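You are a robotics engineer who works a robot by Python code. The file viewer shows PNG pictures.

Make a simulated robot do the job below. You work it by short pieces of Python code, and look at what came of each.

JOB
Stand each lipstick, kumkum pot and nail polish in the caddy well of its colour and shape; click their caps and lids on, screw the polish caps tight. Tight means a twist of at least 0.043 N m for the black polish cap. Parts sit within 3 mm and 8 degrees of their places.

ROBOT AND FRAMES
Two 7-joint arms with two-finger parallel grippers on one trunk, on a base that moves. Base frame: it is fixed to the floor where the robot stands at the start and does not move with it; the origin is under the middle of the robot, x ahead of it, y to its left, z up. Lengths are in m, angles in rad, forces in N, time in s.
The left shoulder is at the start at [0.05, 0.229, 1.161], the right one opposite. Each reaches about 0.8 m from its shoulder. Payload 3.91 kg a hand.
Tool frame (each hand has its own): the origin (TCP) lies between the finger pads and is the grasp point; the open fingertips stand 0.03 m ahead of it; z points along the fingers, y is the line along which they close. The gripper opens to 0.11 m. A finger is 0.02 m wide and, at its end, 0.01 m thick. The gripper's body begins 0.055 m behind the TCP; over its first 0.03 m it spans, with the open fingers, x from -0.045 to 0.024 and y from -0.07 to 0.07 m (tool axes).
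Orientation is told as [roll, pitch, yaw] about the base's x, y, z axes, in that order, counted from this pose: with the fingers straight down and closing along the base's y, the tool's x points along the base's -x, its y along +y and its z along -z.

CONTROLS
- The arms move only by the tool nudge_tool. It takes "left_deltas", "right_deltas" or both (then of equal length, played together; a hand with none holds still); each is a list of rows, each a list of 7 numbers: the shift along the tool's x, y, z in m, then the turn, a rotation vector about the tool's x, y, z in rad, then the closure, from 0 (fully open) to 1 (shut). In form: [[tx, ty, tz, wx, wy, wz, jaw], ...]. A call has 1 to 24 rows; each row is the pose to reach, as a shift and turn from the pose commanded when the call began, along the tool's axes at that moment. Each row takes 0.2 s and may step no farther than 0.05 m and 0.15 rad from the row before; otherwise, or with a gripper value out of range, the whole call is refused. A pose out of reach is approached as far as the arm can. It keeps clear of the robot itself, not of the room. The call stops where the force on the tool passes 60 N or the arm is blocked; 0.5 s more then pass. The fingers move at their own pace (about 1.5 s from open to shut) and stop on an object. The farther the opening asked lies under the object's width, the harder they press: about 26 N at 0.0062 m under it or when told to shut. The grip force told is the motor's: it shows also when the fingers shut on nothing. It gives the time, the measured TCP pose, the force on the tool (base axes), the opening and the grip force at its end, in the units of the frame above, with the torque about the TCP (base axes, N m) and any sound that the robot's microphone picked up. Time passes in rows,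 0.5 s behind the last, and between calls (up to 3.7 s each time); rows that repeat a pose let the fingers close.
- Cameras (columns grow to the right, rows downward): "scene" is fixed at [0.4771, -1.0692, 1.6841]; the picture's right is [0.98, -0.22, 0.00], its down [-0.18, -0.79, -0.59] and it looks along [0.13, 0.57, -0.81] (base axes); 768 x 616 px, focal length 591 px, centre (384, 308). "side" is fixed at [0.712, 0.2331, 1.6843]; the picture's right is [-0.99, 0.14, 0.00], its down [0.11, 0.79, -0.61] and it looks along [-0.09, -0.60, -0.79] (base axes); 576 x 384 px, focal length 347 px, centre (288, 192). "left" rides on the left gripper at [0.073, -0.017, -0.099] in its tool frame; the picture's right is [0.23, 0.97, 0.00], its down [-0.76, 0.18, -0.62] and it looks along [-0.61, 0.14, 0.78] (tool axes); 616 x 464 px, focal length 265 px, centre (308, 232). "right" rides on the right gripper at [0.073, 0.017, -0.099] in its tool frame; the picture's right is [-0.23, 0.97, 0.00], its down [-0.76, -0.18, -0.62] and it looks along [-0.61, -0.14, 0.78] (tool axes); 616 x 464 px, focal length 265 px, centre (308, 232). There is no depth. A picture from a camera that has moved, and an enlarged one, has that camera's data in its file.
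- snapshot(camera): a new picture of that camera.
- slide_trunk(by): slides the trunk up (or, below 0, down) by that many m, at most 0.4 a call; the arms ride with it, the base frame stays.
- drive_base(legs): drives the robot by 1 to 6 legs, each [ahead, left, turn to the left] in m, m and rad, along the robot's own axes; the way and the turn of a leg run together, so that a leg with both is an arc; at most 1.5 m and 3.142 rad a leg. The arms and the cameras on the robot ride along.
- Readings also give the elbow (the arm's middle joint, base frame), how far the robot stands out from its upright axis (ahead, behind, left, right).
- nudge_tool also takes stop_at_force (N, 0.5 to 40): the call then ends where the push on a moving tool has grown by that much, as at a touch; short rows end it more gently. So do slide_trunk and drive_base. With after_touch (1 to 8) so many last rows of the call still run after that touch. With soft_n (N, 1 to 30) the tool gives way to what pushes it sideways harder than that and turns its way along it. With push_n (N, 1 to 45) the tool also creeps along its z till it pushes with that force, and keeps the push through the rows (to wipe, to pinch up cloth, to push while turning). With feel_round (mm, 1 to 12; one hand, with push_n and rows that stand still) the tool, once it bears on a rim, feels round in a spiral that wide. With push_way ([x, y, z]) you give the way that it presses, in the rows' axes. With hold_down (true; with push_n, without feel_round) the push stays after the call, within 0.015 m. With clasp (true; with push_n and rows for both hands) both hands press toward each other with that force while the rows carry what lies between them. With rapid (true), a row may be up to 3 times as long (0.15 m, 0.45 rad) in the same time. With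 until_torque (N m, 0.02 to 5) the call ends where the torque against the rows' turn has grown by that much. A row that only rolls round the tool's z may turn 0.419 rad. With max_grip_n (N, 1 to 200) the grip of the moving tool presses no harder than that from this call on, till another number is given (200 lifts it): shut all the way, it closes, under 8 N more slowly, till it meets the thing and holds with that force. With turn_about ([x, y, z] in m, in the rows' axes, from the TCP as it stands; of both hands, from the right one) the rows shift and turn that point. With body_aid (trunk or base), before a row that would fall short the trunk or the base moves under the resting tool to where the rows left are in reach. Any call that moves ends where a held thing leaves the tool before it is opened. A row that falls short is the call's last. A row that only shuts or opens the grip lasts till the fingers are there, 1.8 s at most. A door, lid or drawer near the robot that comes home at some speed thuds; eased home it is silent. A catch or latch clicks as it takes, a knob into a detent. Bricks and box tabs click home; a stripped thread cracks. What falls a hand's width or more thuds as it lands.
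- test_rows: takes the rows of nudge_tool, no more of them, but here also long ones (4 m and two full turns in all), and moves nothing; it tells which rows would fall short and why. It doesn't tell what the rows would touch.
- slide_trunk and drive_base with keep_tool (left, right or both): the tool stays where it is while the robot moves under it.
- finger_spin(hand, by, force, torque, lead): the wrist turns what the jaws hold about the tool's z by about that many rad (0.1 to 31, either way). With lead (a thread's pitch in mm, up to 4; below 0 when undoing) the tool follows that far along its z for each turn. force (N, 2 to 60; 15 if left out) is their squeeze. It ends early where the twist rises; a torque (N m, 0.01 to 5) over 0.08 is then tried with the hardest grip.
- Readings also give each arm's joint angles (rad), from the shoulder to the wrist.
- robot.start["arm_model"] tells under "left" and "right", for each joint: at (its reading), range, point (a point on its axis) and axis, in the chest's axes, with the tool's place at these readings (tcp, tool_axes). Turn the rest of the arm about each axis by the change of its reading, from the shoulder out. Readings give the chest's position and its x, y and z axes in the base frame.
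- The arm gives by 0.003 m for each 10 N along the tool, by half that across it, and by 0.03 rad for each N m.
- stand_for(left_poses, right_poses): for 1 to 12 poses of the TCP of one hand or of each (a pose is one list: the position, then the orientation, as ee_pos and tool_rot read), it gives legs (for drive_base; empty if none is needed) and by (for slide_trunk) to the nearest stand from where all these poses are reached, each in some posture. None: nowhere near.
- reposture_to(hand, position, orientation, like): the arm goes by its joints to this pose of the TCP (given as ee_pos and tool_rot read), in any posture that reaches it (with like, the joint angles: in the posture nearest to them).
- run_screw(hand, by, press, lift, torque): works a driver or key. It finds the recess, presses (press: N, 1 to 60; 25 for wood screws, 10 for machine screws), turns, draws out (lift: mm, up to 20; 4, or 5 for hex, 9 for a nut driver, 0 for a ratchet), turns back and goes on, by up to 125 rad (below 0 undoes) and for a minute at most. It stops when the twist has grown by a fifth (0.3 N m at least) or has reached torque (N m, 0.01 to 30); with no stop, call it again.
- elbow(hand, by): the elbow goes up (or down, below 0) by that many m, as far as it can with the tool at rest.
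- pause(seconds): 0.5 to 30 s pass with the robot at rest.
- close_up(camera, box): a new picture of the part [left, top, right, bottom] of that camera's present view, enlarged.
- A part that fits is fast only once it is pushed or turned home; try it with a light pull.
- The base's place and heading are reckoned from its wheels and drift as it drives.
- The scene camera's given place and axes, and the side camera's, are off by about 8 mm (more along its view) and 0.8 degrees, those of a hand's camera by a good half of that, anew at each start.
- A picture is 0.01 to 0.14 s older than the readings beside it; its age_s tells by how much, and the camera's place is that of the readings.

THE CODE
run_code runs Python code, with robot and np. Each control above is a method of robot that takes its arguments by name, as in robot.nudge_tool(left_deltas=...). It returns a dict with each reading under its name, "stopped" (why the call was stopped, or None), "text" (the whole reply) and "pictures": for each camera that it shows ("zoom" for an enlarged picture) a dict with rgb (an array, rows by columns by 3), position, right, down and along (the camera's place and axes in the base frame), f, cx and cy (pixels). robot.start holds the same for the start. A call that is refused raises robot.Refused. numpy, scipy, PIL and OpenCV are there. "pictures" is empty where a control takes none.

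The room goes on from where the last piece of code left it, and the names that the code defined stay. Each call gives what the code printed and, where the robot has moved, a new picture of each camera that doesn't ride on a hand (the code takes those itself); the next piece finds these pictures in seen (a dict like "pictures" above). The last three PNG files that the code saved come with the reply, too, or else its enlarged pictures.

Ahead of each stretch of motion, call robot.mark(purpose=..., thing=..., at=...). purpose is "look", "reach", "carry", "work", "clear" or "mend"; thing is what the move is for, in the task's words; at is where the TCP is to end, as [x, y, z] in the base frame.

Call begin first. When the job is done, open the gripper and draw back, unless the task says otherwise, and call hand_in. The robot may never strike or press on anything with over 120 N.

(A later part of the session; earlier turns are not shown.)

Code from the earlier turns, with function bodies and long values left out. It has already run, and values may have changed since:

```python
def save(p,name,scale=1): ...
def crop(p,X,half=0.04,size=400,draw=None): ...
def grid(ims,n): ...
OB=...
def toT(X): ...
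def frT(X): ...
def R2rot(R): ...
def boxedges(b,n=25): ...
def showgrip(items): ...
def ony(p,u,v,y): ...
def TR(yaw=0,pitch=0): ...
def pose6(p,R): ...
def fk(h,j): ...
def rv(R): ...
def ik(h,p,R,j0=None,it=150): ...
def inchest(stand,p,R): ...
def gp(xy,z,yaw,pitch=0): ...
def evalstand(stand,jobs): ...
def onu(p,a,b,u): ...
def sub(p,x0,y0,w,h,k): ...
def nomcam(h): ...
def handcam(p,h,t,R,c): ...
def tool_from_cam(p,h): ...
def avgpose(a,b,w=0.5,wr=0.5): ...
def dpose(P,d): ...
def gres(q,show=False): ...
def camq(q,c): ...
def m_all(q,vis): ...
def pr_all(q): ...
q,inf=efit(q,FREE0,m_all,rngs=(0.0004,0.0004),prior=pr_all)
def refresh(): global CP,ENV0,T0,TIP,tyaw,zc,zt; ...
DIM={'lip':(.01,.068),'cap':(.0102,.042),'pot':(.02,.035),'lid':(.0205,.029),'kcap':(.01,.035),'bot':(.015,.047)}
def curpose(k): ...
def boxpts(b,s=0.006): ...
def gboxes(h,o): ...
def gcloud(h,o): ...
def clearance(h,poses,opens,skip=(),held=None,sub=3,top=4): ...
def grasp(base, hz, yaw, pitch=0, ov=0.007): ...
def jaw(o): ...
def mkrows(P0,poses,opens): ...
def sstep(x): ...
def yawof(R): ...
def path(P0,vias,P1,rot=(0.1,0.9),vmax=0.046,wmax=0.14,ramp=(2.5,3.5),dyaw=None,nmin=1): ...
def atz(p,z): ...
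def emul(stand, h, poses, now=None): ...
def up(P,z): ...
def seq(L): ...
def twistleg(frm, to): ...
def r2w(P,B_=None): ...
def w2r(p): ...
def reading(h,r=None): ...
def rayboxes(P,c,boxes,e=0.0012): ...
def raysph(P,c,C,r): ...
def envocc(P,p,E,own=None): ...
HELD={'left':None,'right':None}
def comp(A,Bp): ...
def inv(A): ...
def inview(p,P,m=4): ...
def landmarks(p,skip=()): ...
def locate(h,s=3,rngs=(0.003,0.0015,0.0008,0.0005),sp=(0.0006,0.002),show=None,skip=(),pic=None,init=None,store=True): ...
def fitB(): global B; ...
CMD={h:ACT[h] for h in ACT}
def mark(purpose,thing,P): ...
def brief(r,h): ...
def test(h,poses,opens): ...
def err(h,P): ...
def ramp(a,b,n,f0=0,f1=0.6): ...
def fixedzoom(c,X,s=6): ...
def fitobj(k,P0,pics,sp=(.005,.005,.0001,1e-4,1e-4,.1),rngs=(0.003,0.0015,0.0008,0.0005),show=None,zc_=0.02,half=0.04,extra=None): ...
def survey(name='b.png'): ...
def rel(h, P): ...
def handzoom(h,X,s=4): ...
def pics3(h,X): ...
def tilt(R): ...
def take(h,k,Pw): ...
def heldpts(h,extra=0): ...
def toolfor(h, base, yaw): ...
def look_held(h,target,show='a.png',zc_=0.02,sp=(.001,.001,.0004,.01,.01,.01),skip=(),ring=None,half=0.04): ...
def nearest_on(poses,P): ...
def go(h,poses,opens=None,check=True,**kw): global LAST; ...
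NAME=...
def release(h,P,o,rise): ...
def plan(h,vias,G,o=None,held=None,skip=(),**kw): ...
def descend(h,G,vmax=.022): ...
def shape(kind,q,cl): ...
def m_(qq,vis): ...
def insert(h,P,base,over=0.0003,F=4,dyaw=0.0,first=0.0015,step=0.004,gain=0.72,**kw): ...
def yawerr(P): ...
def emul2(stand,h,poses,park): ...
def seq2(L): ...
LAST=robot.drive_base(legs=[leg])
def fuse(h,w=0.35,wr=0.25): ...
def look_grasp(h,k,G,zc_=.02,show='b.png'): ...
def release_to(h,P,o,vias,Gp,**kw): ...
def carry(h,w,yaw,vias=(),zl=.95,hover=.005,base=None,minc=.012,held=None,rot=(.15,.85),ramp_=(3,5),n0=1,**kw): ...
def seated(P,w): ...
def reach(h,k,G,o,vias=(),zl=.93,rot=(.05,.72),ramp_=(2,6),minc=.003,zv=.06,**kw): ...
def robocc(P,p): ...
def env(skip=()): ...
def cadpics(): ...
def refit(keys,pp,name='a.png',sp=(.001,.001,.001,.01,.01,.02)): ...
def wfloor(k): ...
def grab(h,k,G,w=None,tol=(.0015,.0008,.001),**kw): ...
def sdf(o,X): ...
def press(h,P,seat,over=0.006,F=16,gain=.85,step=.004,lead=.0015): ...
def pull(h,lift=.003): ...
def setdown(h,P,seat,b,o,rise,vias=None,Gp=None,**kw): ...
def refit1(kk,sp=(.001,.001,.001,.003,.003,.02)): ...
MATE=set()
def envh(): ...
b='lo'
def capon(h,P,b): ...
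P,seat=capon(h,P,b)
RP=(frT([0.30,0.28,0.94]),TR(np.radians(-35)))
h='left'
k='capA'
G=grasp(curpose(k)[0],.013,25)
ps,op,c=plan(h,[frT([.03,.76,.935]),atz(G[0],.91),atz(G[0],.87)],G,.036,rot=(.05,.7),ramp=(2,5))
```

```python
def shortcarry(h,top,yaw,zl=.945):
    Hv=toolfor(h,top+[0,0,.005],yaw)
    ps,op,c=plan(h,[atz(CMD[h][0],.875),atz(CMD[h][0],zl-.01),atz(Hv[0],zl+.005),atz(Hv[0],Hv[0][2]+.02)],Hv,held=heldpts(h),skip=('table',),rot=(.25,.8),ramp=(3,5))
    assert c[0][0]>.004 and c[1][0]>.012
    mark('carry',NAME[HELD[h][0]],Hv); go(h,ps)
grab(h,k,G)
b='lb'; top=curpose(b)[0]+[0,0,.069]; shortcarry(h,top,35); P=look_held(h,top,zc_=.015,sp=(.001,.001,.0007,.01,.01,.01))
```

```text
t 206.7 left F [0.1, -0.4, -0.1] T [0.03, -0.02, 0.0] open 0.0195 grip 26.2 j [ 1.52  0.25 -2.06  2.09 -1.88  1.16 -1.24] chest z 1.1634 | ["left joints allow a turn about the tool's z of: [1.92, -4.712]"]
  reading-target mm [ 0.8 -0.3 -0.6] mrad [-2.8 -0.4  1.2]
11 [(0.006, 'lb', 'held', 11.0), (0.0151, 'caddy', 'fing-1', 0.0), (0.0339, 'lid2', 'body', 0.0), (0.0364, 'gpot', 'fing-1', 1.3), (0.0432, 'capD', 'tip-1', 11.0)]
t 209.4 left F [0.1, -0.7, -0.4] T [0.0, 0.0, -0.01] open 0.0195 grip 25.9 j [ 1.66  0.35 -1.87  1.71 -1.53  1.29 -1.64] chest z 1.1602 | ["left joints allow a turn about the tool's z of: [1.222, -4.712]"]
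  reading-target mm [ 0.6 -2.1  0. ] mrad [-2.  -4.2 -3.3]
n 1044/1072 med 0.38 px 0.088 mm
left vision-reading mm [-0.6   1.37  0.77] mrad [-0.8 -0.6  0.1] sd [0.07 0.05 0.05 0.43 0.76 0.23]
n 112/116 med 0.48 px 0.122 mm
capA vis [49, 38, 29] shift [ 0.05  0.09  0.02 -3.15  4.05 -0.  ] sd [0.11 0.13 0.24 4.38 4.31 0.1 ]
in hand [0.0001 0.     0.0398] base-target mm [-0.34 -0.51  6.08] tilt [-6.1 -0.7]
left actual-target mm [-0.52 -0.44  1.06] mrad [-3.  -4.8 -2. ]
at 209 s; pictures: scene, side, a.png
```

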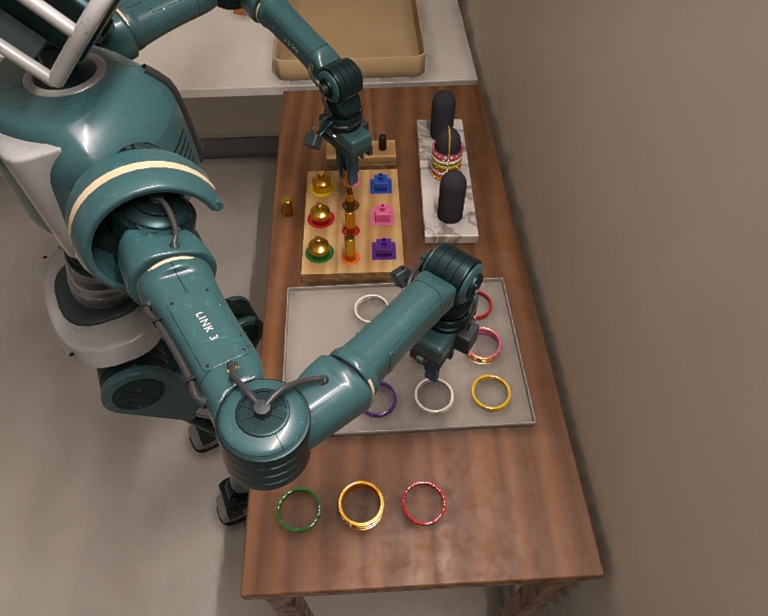

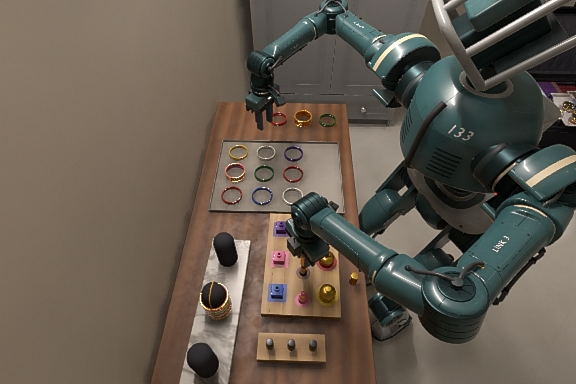

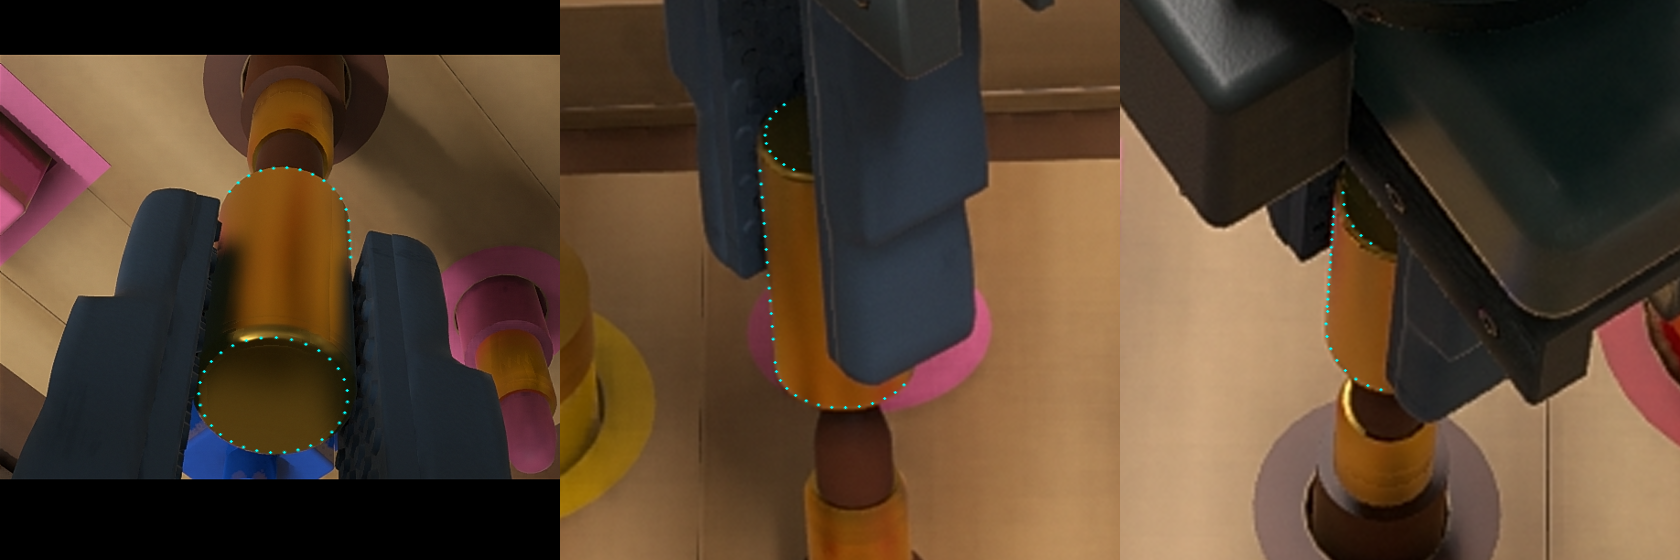

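```python
P,seat=capon(h,P,b)
```

```text
t 212.6 left F [-1.6, 2.7, 14.0] T [0.11, 0.17, 0.0] open 0.0195 grip 26.0 j [ 1.58  0.33 -1.91  1.66 -1.6   1.23 -1.65] chest z 1.1621 | ["left joints allow a turn about the tool's z of: [1.222, -4.712]", 'heard: snap']
  reading-target mm [-1.1 -1.4  6.2] mrad [ 0.3 -4.3 -3.3]
n 794/811 med 0.51 px 0.096 mm
left vision-reading mm [0.14 0.89 0.46] mrad [-1.4 -0.3  0.7] sd [0.04 0.04 0.04 0.53 0.67 0.26]
n 107/112 med 0.47 px 0.135 mm
capA vis [49, 36, 27] shift [-0.05 -0.02  0.07 -0.66  1.22 -0.  ] sd [0.12 0.14 0.26 4.48 4.58 0.1 ]
in hand [0.0002 0.     0.0397] base-target mm [ 0.14 -0.27 -0.16] tilt [-4.   0.6]
left actual-target mm [-0.25 -0.71  6.83] mrad [-0.2 -4.7 -1.8]
t 213.4 left F [-0.2, 0.0, -0.4] T [0.04, 0.0, -0.03] open 0.0195 grip 26.5 j [ 1.59  0.33 -1.92  1.67 -1.59  1.22 -1.64] chest z 1.1613 | ["left joints allow a turn about the tool's z of: [1.222, -4.538]"]
  reading-target mm [-0.4  0.2  0.3] mrad [-2.4 -3.3 -0.3]
n 802/819 med 0.49 px 0.095 mm
left vision-reading mm [-0.05 -0.43  0.23] mrad [-0.8 -0.5  0.1] sd [0.04 0.04 0.05 0.53 0.66 0.26]
n 106/112 med 0.42 px 0.102 mm
capA vis [49, 36, 27] shift [-0.06 -0.04  0.14  0.44  0.95 -0.  ] sd [0.11 0.13 0.25 4.39 4.34 0.1 ]
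in hand [0.0002 0.     0.0396] base-target mm [-0.63 -0.4   3.1 ] tilt [-7.   2.5]
left actual-target mm [-0.92 -0.68  0.12] mrad [-3.7 -3.8 -2.1]
at 214 s; pictures: scene, side, b.png, a.png
```

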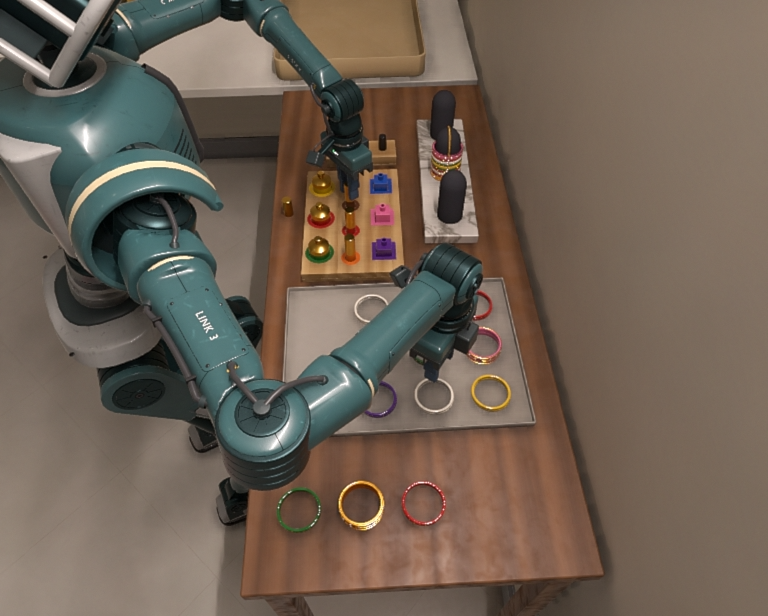

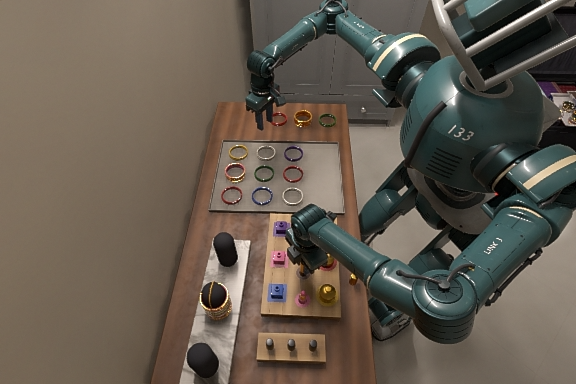

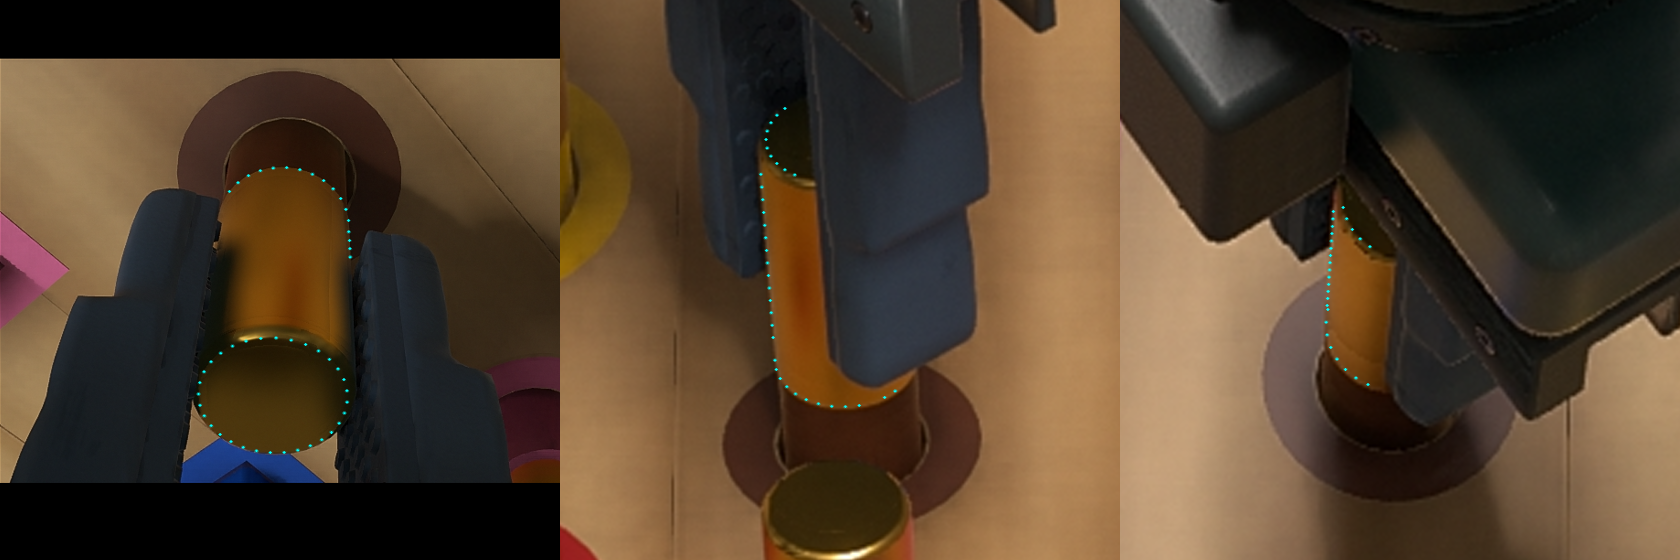

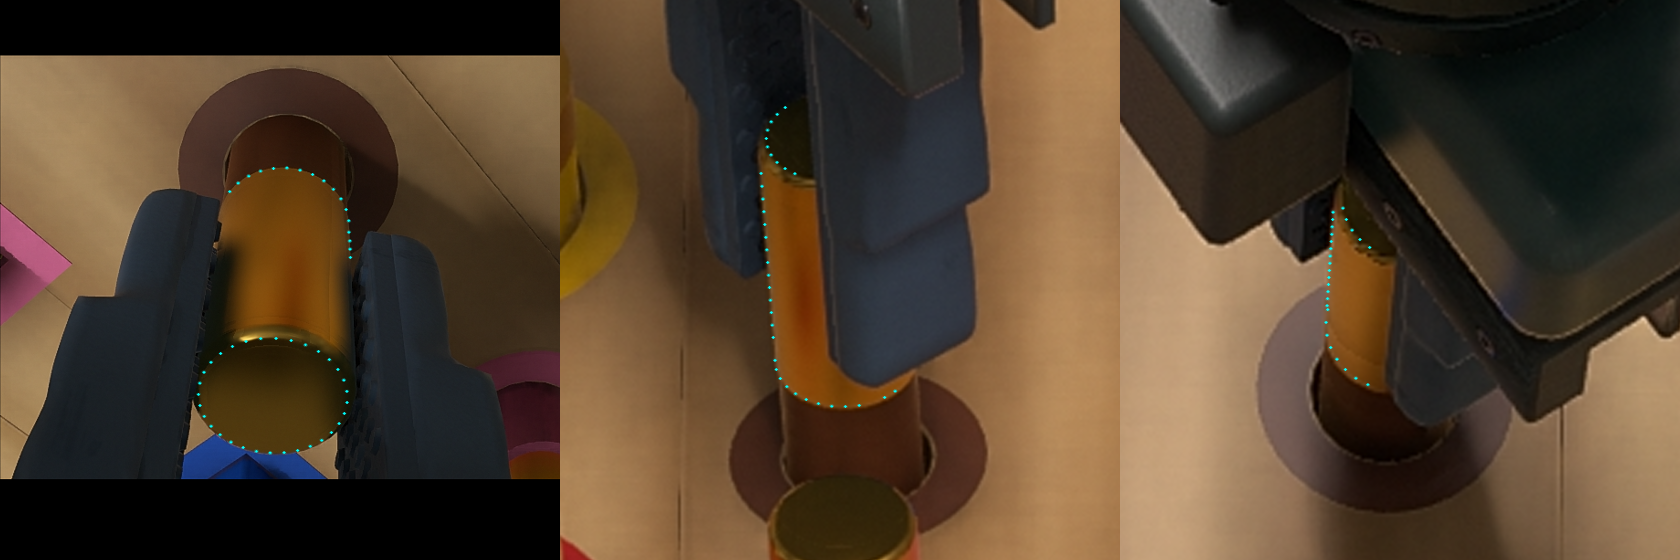

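```python
setdown(h,P,seat,b,.036,.045)
k='capB'; G=grasp(curpose(k)[0],.013,25)
ps,op,c=plan(h,[frT([.15,.748,.935]),atz(G[0],.93),atz(G[0],.87)],G,None,rot=(.05,.6),ramp=(2,5))
mark('reach',NAME[k],G); go(h,ps,op); Pn=look_grasp(h,k,G,.02)
print((refit1('capA')[0]-wfloor('lb'))*1000)
```

```text
t 215.5 left F [0.2, 0.0, 0.2] T [-0.01, 0.03, -0.01] open 0.0362 grip 0.0 j [ 1.66  0.35 -1.87  1.71 -1.52  1.29 -1.65] chest z 1.1614 | ["left joints allow a turn about the tool's z of: [1.222, -4.712]"]
  reading-target mm [-1.3 -1.   0.1] mrad [-2.4 -3.3 -0.3]
9 [(0.0078, 'capB', 'tip1', 8.3), (0.013, 'table', 'tip1', 9.0), (0.0151, 'caddy', 'fing-1', 9.0), (0.017, 'capA', 'tip-1', 0.0), (0.0226, 'lb', 'tip-1', 0.0)]
t 217.8 left F [0.0, 0.0, 0.5] T [0.03, 0.01, 0.0] open 0.0362 grip 0.1 j [ 1.52  0.57 -2.07  2.14 -1.91  1.16 -1.51] chest z 1.1618 | ["left joints allow a turn about the tool's z of: [1.571, -4.712]"]
  reading-target mm [-0.6 -0.5 -0. ] mrad [-2.7 -4.5 -1.8]
n 163/163 med 0.43 px 0.076 mm
left vision-reading mm [-0.31 -0.11  0.37] mrad [ 0.  -0.8 -1.3] sd [0.12 0.07 0.14 1.26 1.45 1.05]
left actual-target mm [-0.24 -0.59 -0.02] mrad [-2.2 -5.6 -3.6]
n 133/134 med 0.37 px 0.099 mm
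capB vis [77, 23, 34] shift [-0.04 -0.05  0.01 -0.11  0.05  0.  ] sd [0.09 0.07 0.09 0.97 0.98 0.1 ]
n 155/155 med 0.33 px 0.130 mm
capA vis [77, 78] shift [ 0.36  0.05  0.13 -0.14  0.31 -0.  ] sd [0.1  0.17 0.21 2.85 2.72 0.1 ]
[-0.2801 -0.477  32.0724]
at 218 s; pictures: scene, side, b.png
```

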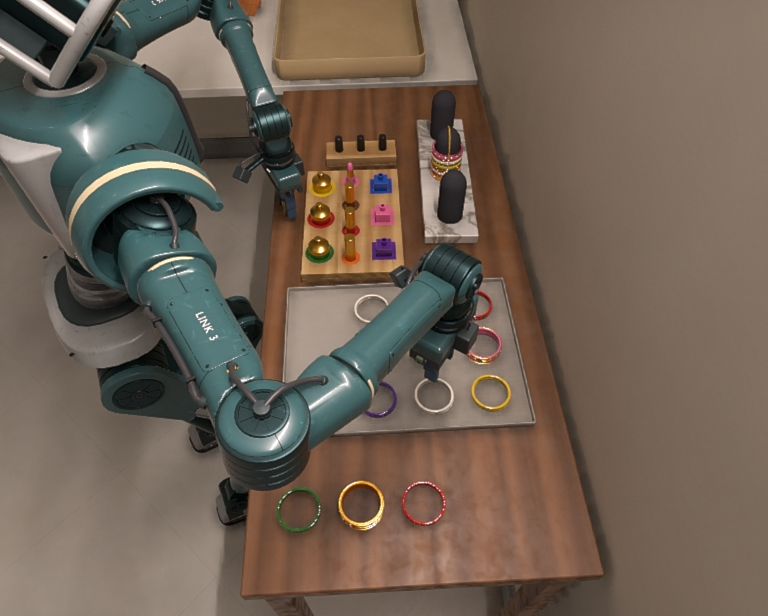

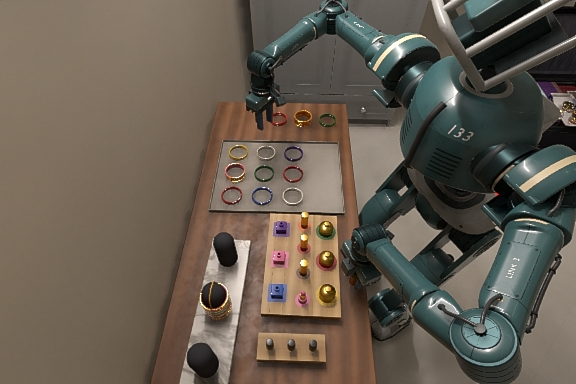

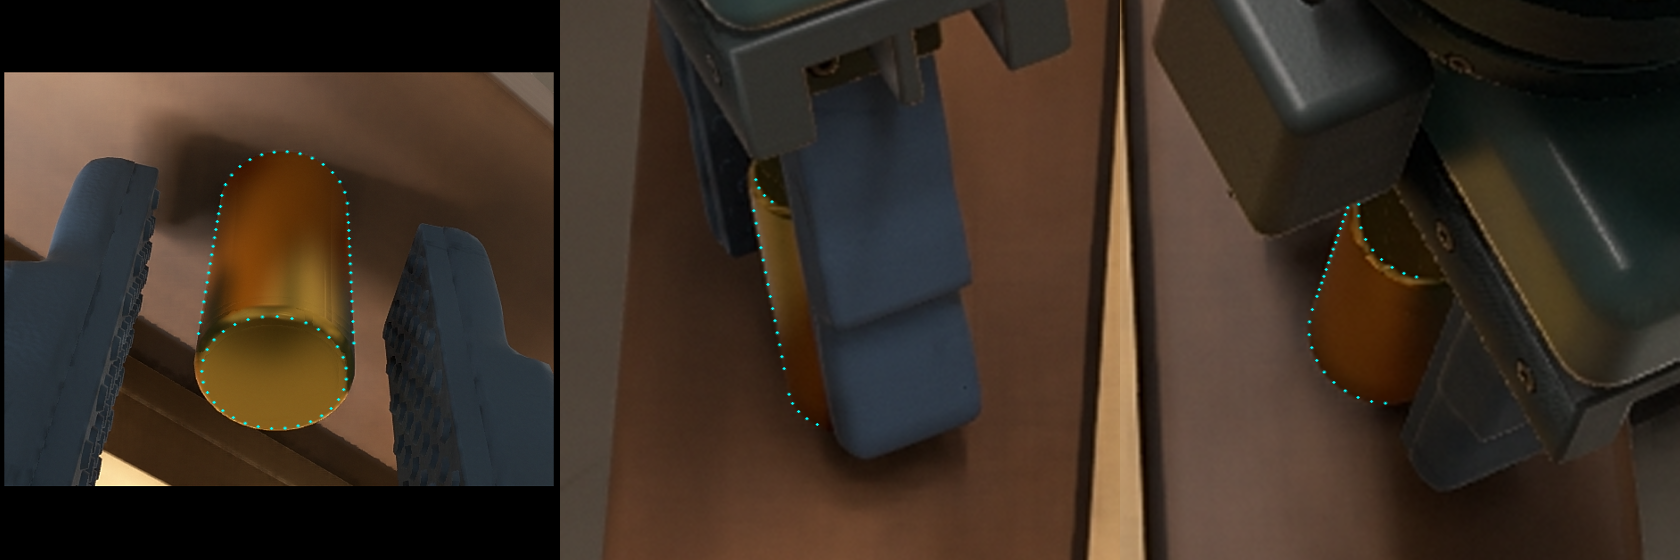

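```python
fuse(h,.35,.3); grab(h,k,G)
b='lp'; top=curpose(b)[0]+[0,0,.069]; shortcarry(h,top,62); P=look_held(h,top,zc_=.015,sp=(.001,.001,.0007,.01,.01,.01))
print(robot.snapshot(camera='left')['text'])
```

```text
t 218.5 left F [0.1, -1.0, -0.3] T [0.02, 0.01, -0.01] open 0.0192 grip 26.3 j [ 1.52  0.57 -2.07  2.14 -1.91  1.16 -1.51] chest z 1.1618 | ["left joints allow a turn about the tool's z of: [1.571, -4.712]"]
  reading-target mm [-0.5 -0.3 -0.1] mrad [-2.1 -2.8 -0.7]
12 [(0.006, 'lp', 'held', 12.0), (0.0186, 'caddy', 'fing-1', 0.0), (0.0353, 'lid3', 'body', 0.0), (0.0382, 'rpot', 'fing-1', 1.3), (0.046, 'lid1', 'tip1', 12.0)]
t 221.3 left F [-0.9, 0.3, -1.0] T [0.0, -0.01, -0.01] open 0.0194 grip 25.7 j [ 1.67  0.5  -1.9   1.67 -1.51  1.28 -1.36] chest z 1.1623 | ["left joints allow a turn about the tool's z of: [1.571, -4.363]"]
  reading-target mm [ 1.   1.4 -0.5] mrad [ 0.7 -0.7  1.4]
n 547/563 med 0.34 px 0.073 mm
left vision-reading mm [-1.17 -1.09 -0.01] mrad [-1.5  1.3 -0.3] sd [0.1  0.09 0.09 1.06 1.06 0.41]
n 97/104 med 0.48 px 0.179 mm
capB vis [47, 48, 9] shift [ 0.02  0.32 -0.1  -4.44  4.29  0.  ] sd [0.11 0.17 0.27 4.56 4.95 0.1 ]
in hand [-0.0004  0.0002  0.0401] base-target mm [-0.27 -0.02  5.18] tilt [-4.4  5.7]
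left actual-target mm [-0.17 -0.27  0.28] mrad [ 0.   1.4 -0.1]
taken
at 221 s; pictures: scene, side, a.png
```

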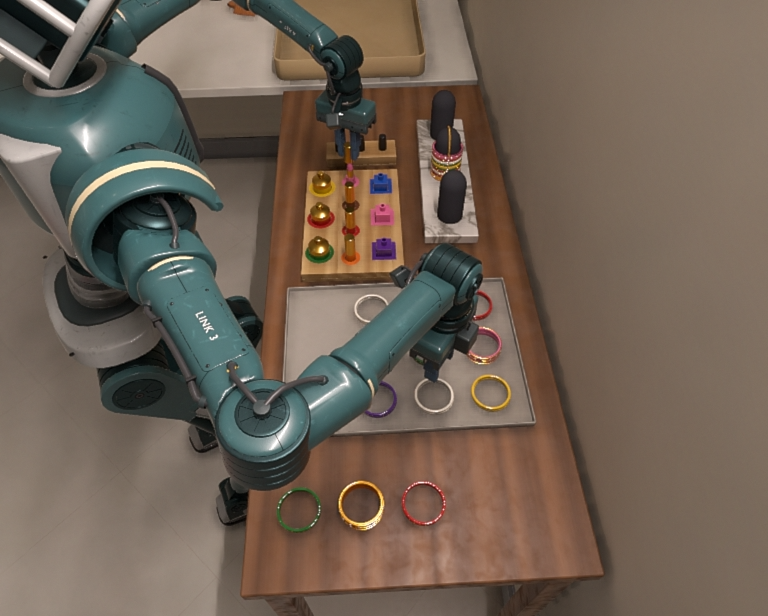

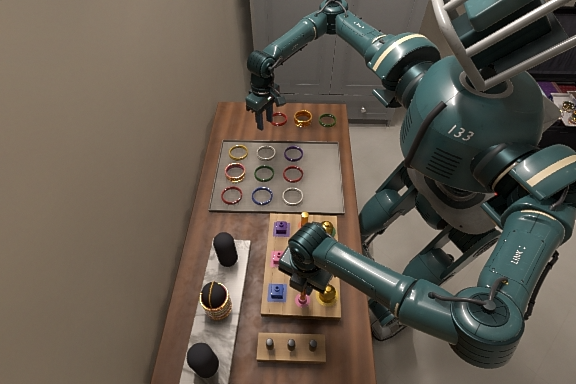

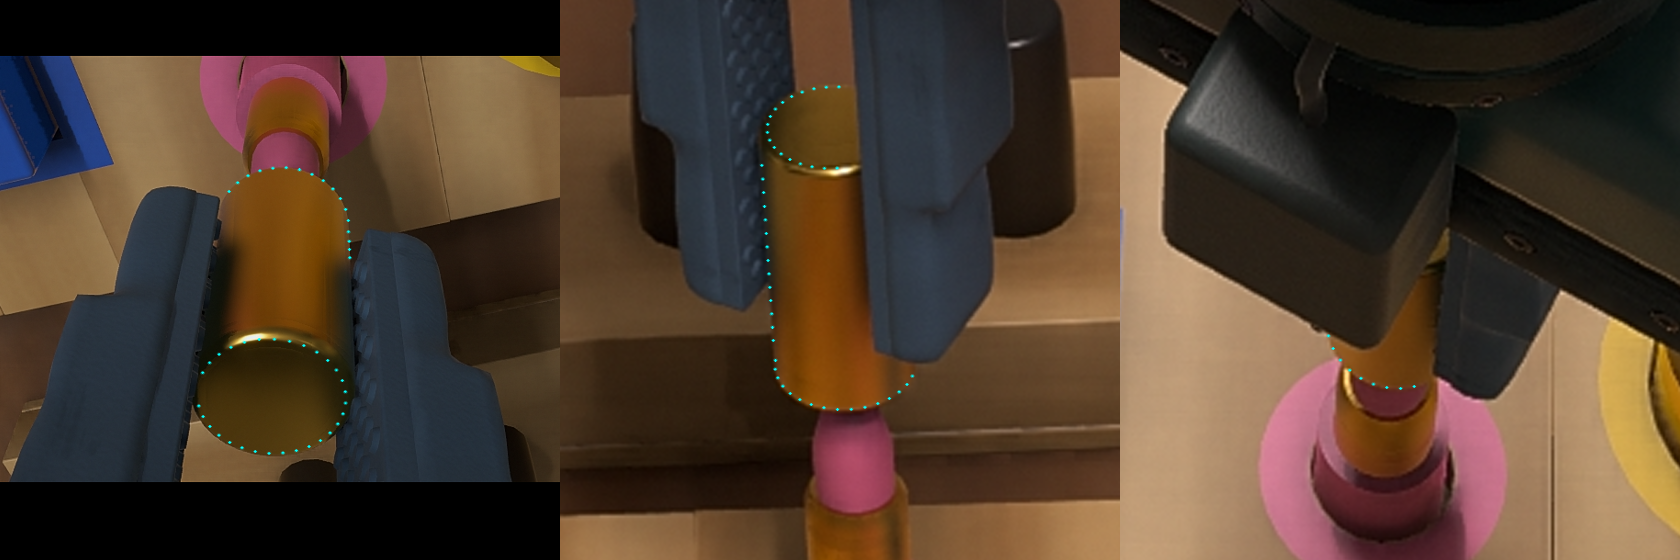

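```python
P,seat=capon(h,P,b)
```

```text
t 224.5 left F [-1.5, 0.8, 10.7] T [0.08, 0.13, -0.02] open 0.0194 grip 26.1 j [ 1.59  0.48 -1.94  1.63 -1.58  1.21 -1.36] chest z 1.1621 | ["left joints allow a turn about the tool's z of: [1.571, -4.363]", 'heard: snap']
  reading-target mm [ 0.8 -0.1  4.6] mrad [2.7 0.3 0.4]
n 421/428 med 0.44 px 0.076 mm
left vision-reading mm [-0.6  -0.16  0.62] mrad [-0.9 -0.6 -0.6] sd [0.06 0.05 0.07 1.07 0.98 0.42]
n 96/104 med 0.49 px 0.118 mm
capB vis [49, 47, 8] shift [-0.01 -0.03  0.1  -1.12  0.4   0.  ] sd [0.11 0.18 0.29 4.52 4.76 0.1 ]
in hand [-0.0003  0.0002  0.04  ] base-target mm [-0.1  -0.31 -0.37] tilt [-4.2  4. ]
left actual-target mm [-0.3  -0.58  5.8 ] mrad [ 1.4 -0.7  0.1]
t 225.3 left F [0.4, 0.8, -0.7] T [-0.02, -0.01, -0.03] open 0.0194 grip 26.0 j [ 1.6   0.48 -1.93  1.64 -1.57  1.22 -1.36] chest z 1.1606 | ["left joints allow a turn about the tool's z of: [1.571, -4.363]"]
  reading-target mm [ 0.2  0.2 -0. ] mrad [0.5 0.8 0.4]
n 423/431 med 0.45 px 0.075 mm
left vision-reading mm [-0.45 -0.32  0.24] mrad [-0.2 -0.3 -0.5] sd [0.06 0.06 0.07 1.09 0.99 0.42]
n 96/104 med 0.39 px 0.099 mm
capB vis [49, 47, 8] shift [ 0.   -0.03  0.03 -0.35  0.33 -0.  ] sd [0.11 0.17 0.28 4.52 4.67 0.1 ]
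in hand [-0.0003  0.0002  0.04  ] base-target mm [-0.13 -0.16  2.71] tilt [-6.7  5. ]
left actual-target mm [-0.29 -0.31  0.05] mrad [-0.8 -0.1 -0.1]
at 225 s; pictures: scene, side, b.png, a.png
```

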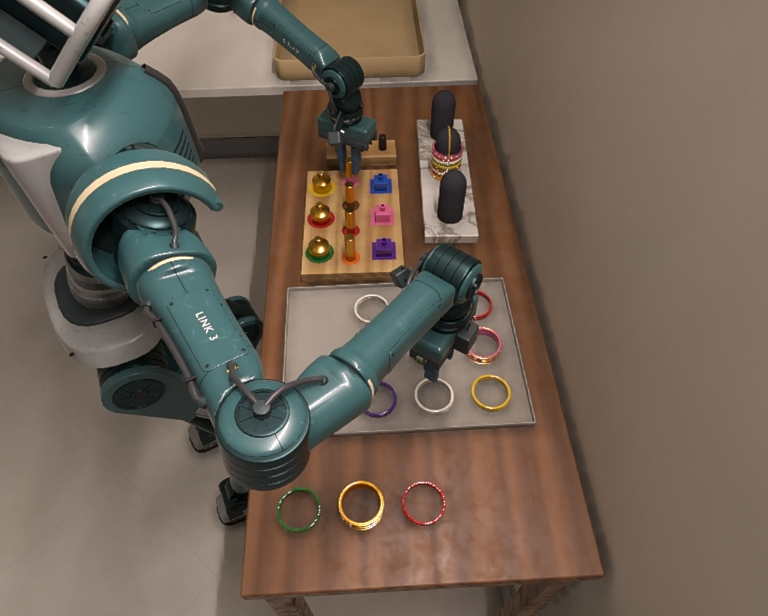

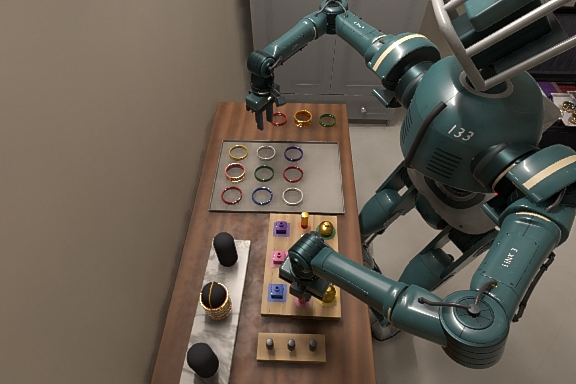

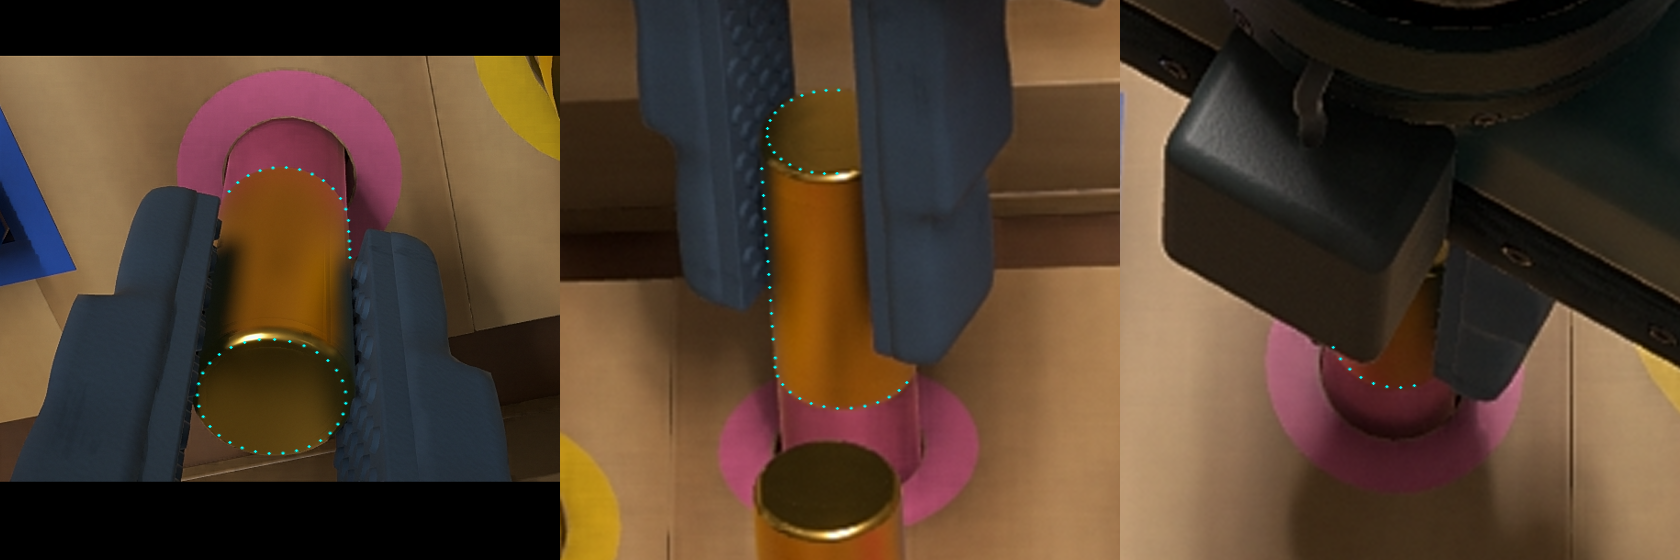

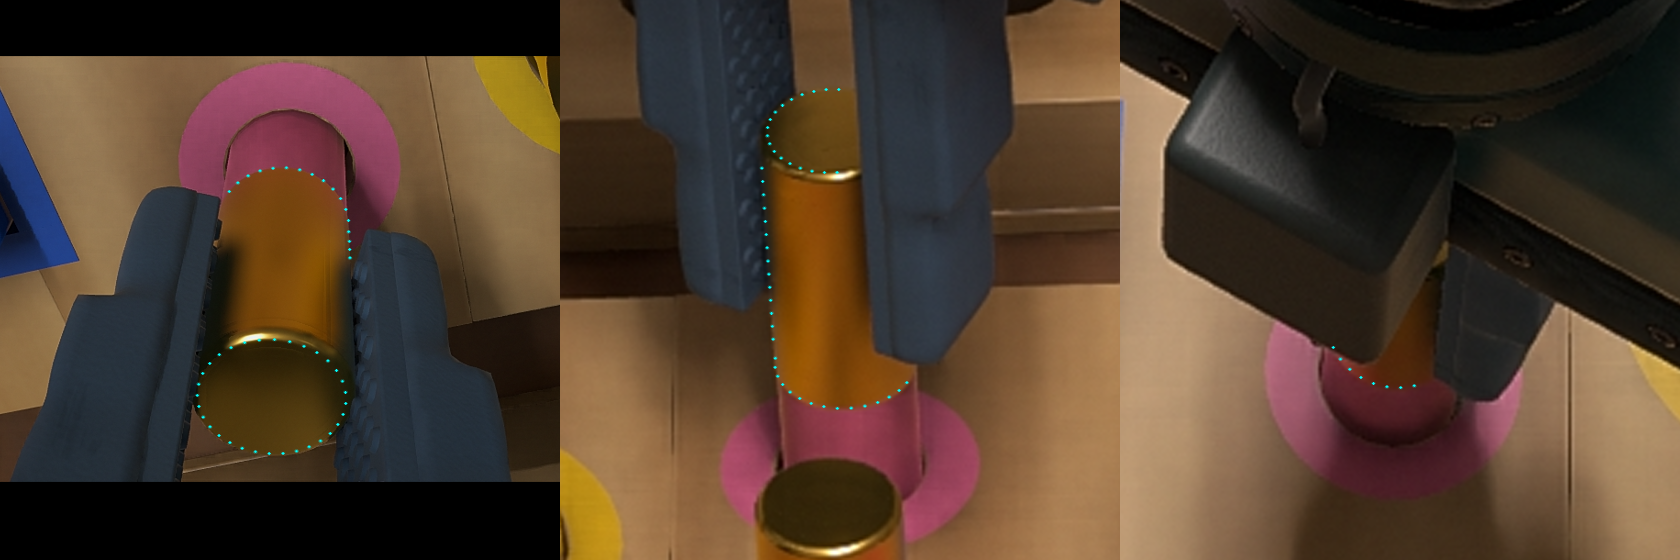

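```python
print(OB); print(DIM); print(NAME); print({k:v for k,v in q.items() if 'k' in k})
for k in ['k1','k2','k3','blue','pink','purp']: print(k,toT(curpose(k)[0]))
print(toT(CMD[h][0]),LAST['text'])
```

```text
{'lo': 'lip', 'lp': 'lip', 'lr': 'lip', 'lb': 'lip', 'capA': 'cap', 'capB': 'cap', 'capC': 'cap', 'capD': 'cap', 'rpot': 'pot', 'gpot': 'pot', 'ypot': 'pot', 'lid1': 'lid', 'lid2': 'lid', 'lid3': 'lid', 'purp': 'bot', 'blue': 'bot', 'pink': 'bot', 'k1': 'kcap', 'k2': 'kcap', 'k3': 'kcap'}
{'lip': (0.01, 0.068), 'cap': (0.0102, 0.042), 'pot': (0.02, 0.035), 'lid': (0.0205, 0.029), 'kcap': (0.01, 0.035), 'bot': (0.015, 0.047)}
{'gpot': 'green kumkum pot', 'rpot': 'red kumkum pot', 'ypot': 'yellow kumkum pot', 'lp': 'pink lipstick', 'lo': 'orange lipstick', 'lr': 'red lipstick', 'lb': 'brown lipstick', 'pink': 'pink nail polish', 'blue': 'blue nail polish', 'purp': 'purple nail polish', 'capA': 'lipstick cap', 'capB': 'lipstick cap', 'capC': 'lipstick cap', 'capD': 'lipstick cap', 'lid1': 'kumkum pot lid', 'lid2': 'kumkum pot lid', 'lid3': 'kumkum pot lid', 'k1': 'black polish cap', 'k2': 'black polish cap', 'k3': 'black polish cap'}
{'kS': array([0.0098, 0.0084, 0.0347]), 'zk': array(0.81), 'pink': array([ 0.8653, -0.3681, -0.5599]), 'k1': array([0.6234, 0.0302]), 'k2': array([0.6726, 0.0216]), 'k3': array([0.7218, 0.0131])}
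k1 [0.146  0.9312 0.81  ]
k2 [0.1959 0.9314 0.81  ]
k3 [0.2458 0.9315 0.81  ]
blue [0.2355 0.8023 0.796 ]
pink [0.2351 0.7083 0.7959]
purp [0.2332 0.6124 0.796 ]
[0.1706 0.8191 0.8708] clock: 225.3
left_ee_pos: [0.6284, -0.084, 0.8703]
left_tool_rot: [-0.003, -0.005, 0.913]
left_ft_force: [0.4, 0.8, -0.7]
left_torque: [-0.02, -0.01, -0.03]
left_opening: 0.0194
left_grasp_force: 26.0
left_joint angles: [1.6, 0.48, -1.932, 1.635, -1.573, 1.218, -1.36]
left_elbow: [0.4292, 0.1182, 1.1614]
right_ee_pos: [0.6649, -0.6374, 0.9384]
right_tool_rot: [0.001, 0.002, -0.778]
right_ft_force: [0.0, -0.2, -0.4]
right_torque: [-0.02, -0.02, 0.0]
right_opening: 0.0364
right_grasp_force: 0.0
right_joint angles: [1.21, 1.573, -1.319, 1.99, -1.613, 1.47, -1.66]
right_elbow: [0.4261, -0.8144, 1.1589]
left joints allow a turn about the tool's z of: [1.571, -4.363]
trunk travel left (down, up): [-0.382, 0.121]
robot x, y, heading: [0.209, -0.3146, 0.278]
stands out: [0.521, 0.295, 0.425, 0.597]
chest position: [0.208, -0.3167, 1.1606]
chest axes: [[0.9607, 0.2777, 0.0001], [-0.2777, 0.9607, 0.0001], [-0.0001, -0.0001, 1.0]]
at 225 s; pictures: none, as the robot has not moved
```

```python
X=curpose('k2')[0]
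a=fixedzoom('S',X); d=fixedzoom('D',X)
save(grid([crop(a,X,.085,900),crop(d,X,.085,900)],2),'a.png')
X=curpose('pink')[0]+[0,0,.04]
a=fixedzoom('S',X); d=fixedzoom('D',X)
save(grid([crop(a,X,.04,700),crop(d,X,.04,700)],2),'b.png')
save(robot.snapshot(camera='left')['pictures']['left']['rgb'],'c.png',2)
print(env().keys()); print({k:v for k,v in env().items() if 'rack' in k})
print(gboxes('left',.02))
```

```text
dict_keys(['table', 'wall', 'caddy', 'rack', 'slab', 'counter', 'tray', 'post1', 'post2', 'post3', 'stack', 'goldb', 'redb', 'greenb', 'pinkb', 'lo', 'lp', 'lr', 'lb', 'capA', 'capC', 'capD', 'rpot', 'gpot', 'ypot', 'lid1', 'lid2', 'lid3', 'purp', 'blue', 'pink', 'k1', 'k2', 'k3'])
{'rack': ('box', array([0.6726, 0.0216, 0.797 ]), np.float64(-0.17566460565585018), [0.08, 0.03, 0.013])}
{'tip1': (-0.0103, 0.0103, 0.01, 0.0205, 0.005030124804217176, 0.027030124804217175), 'fing1': (-0.011, 0.011, 0.01, 0.026000000000000002, -0.04796987519578282, 0.007030124804217174), 'carr1': (-0.0125, 0.0125, 0.01, 0.027000000000000003, -0.07296987519578282, -0.04596987519578282), 'tip-1': (-0.0103, 0.0103, -0.0205, -0.01, 0.005030124804217176, 0.027030124804217175), 'fing-1': (-0.011, 0.011, -0.026000000000000002, -0.01, -0.04796987519578282, 0.007030124804217174), 'carr-1': (-0.0125, 0.0125, -0.027000000000000003, -0.01, -0.07296987519578282, -0.04596987519578282), 'body': (-0.024, 0.024, -0.056, 0.056, -0.11096987519578283, -0.05796987519578283), 'conn': (-0.046, -0.024, -0.018, 0.018, -0.11796987519578281, -0.07296987519578282)}
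at 225 s; pictures: a.png, b.png, c.png
```

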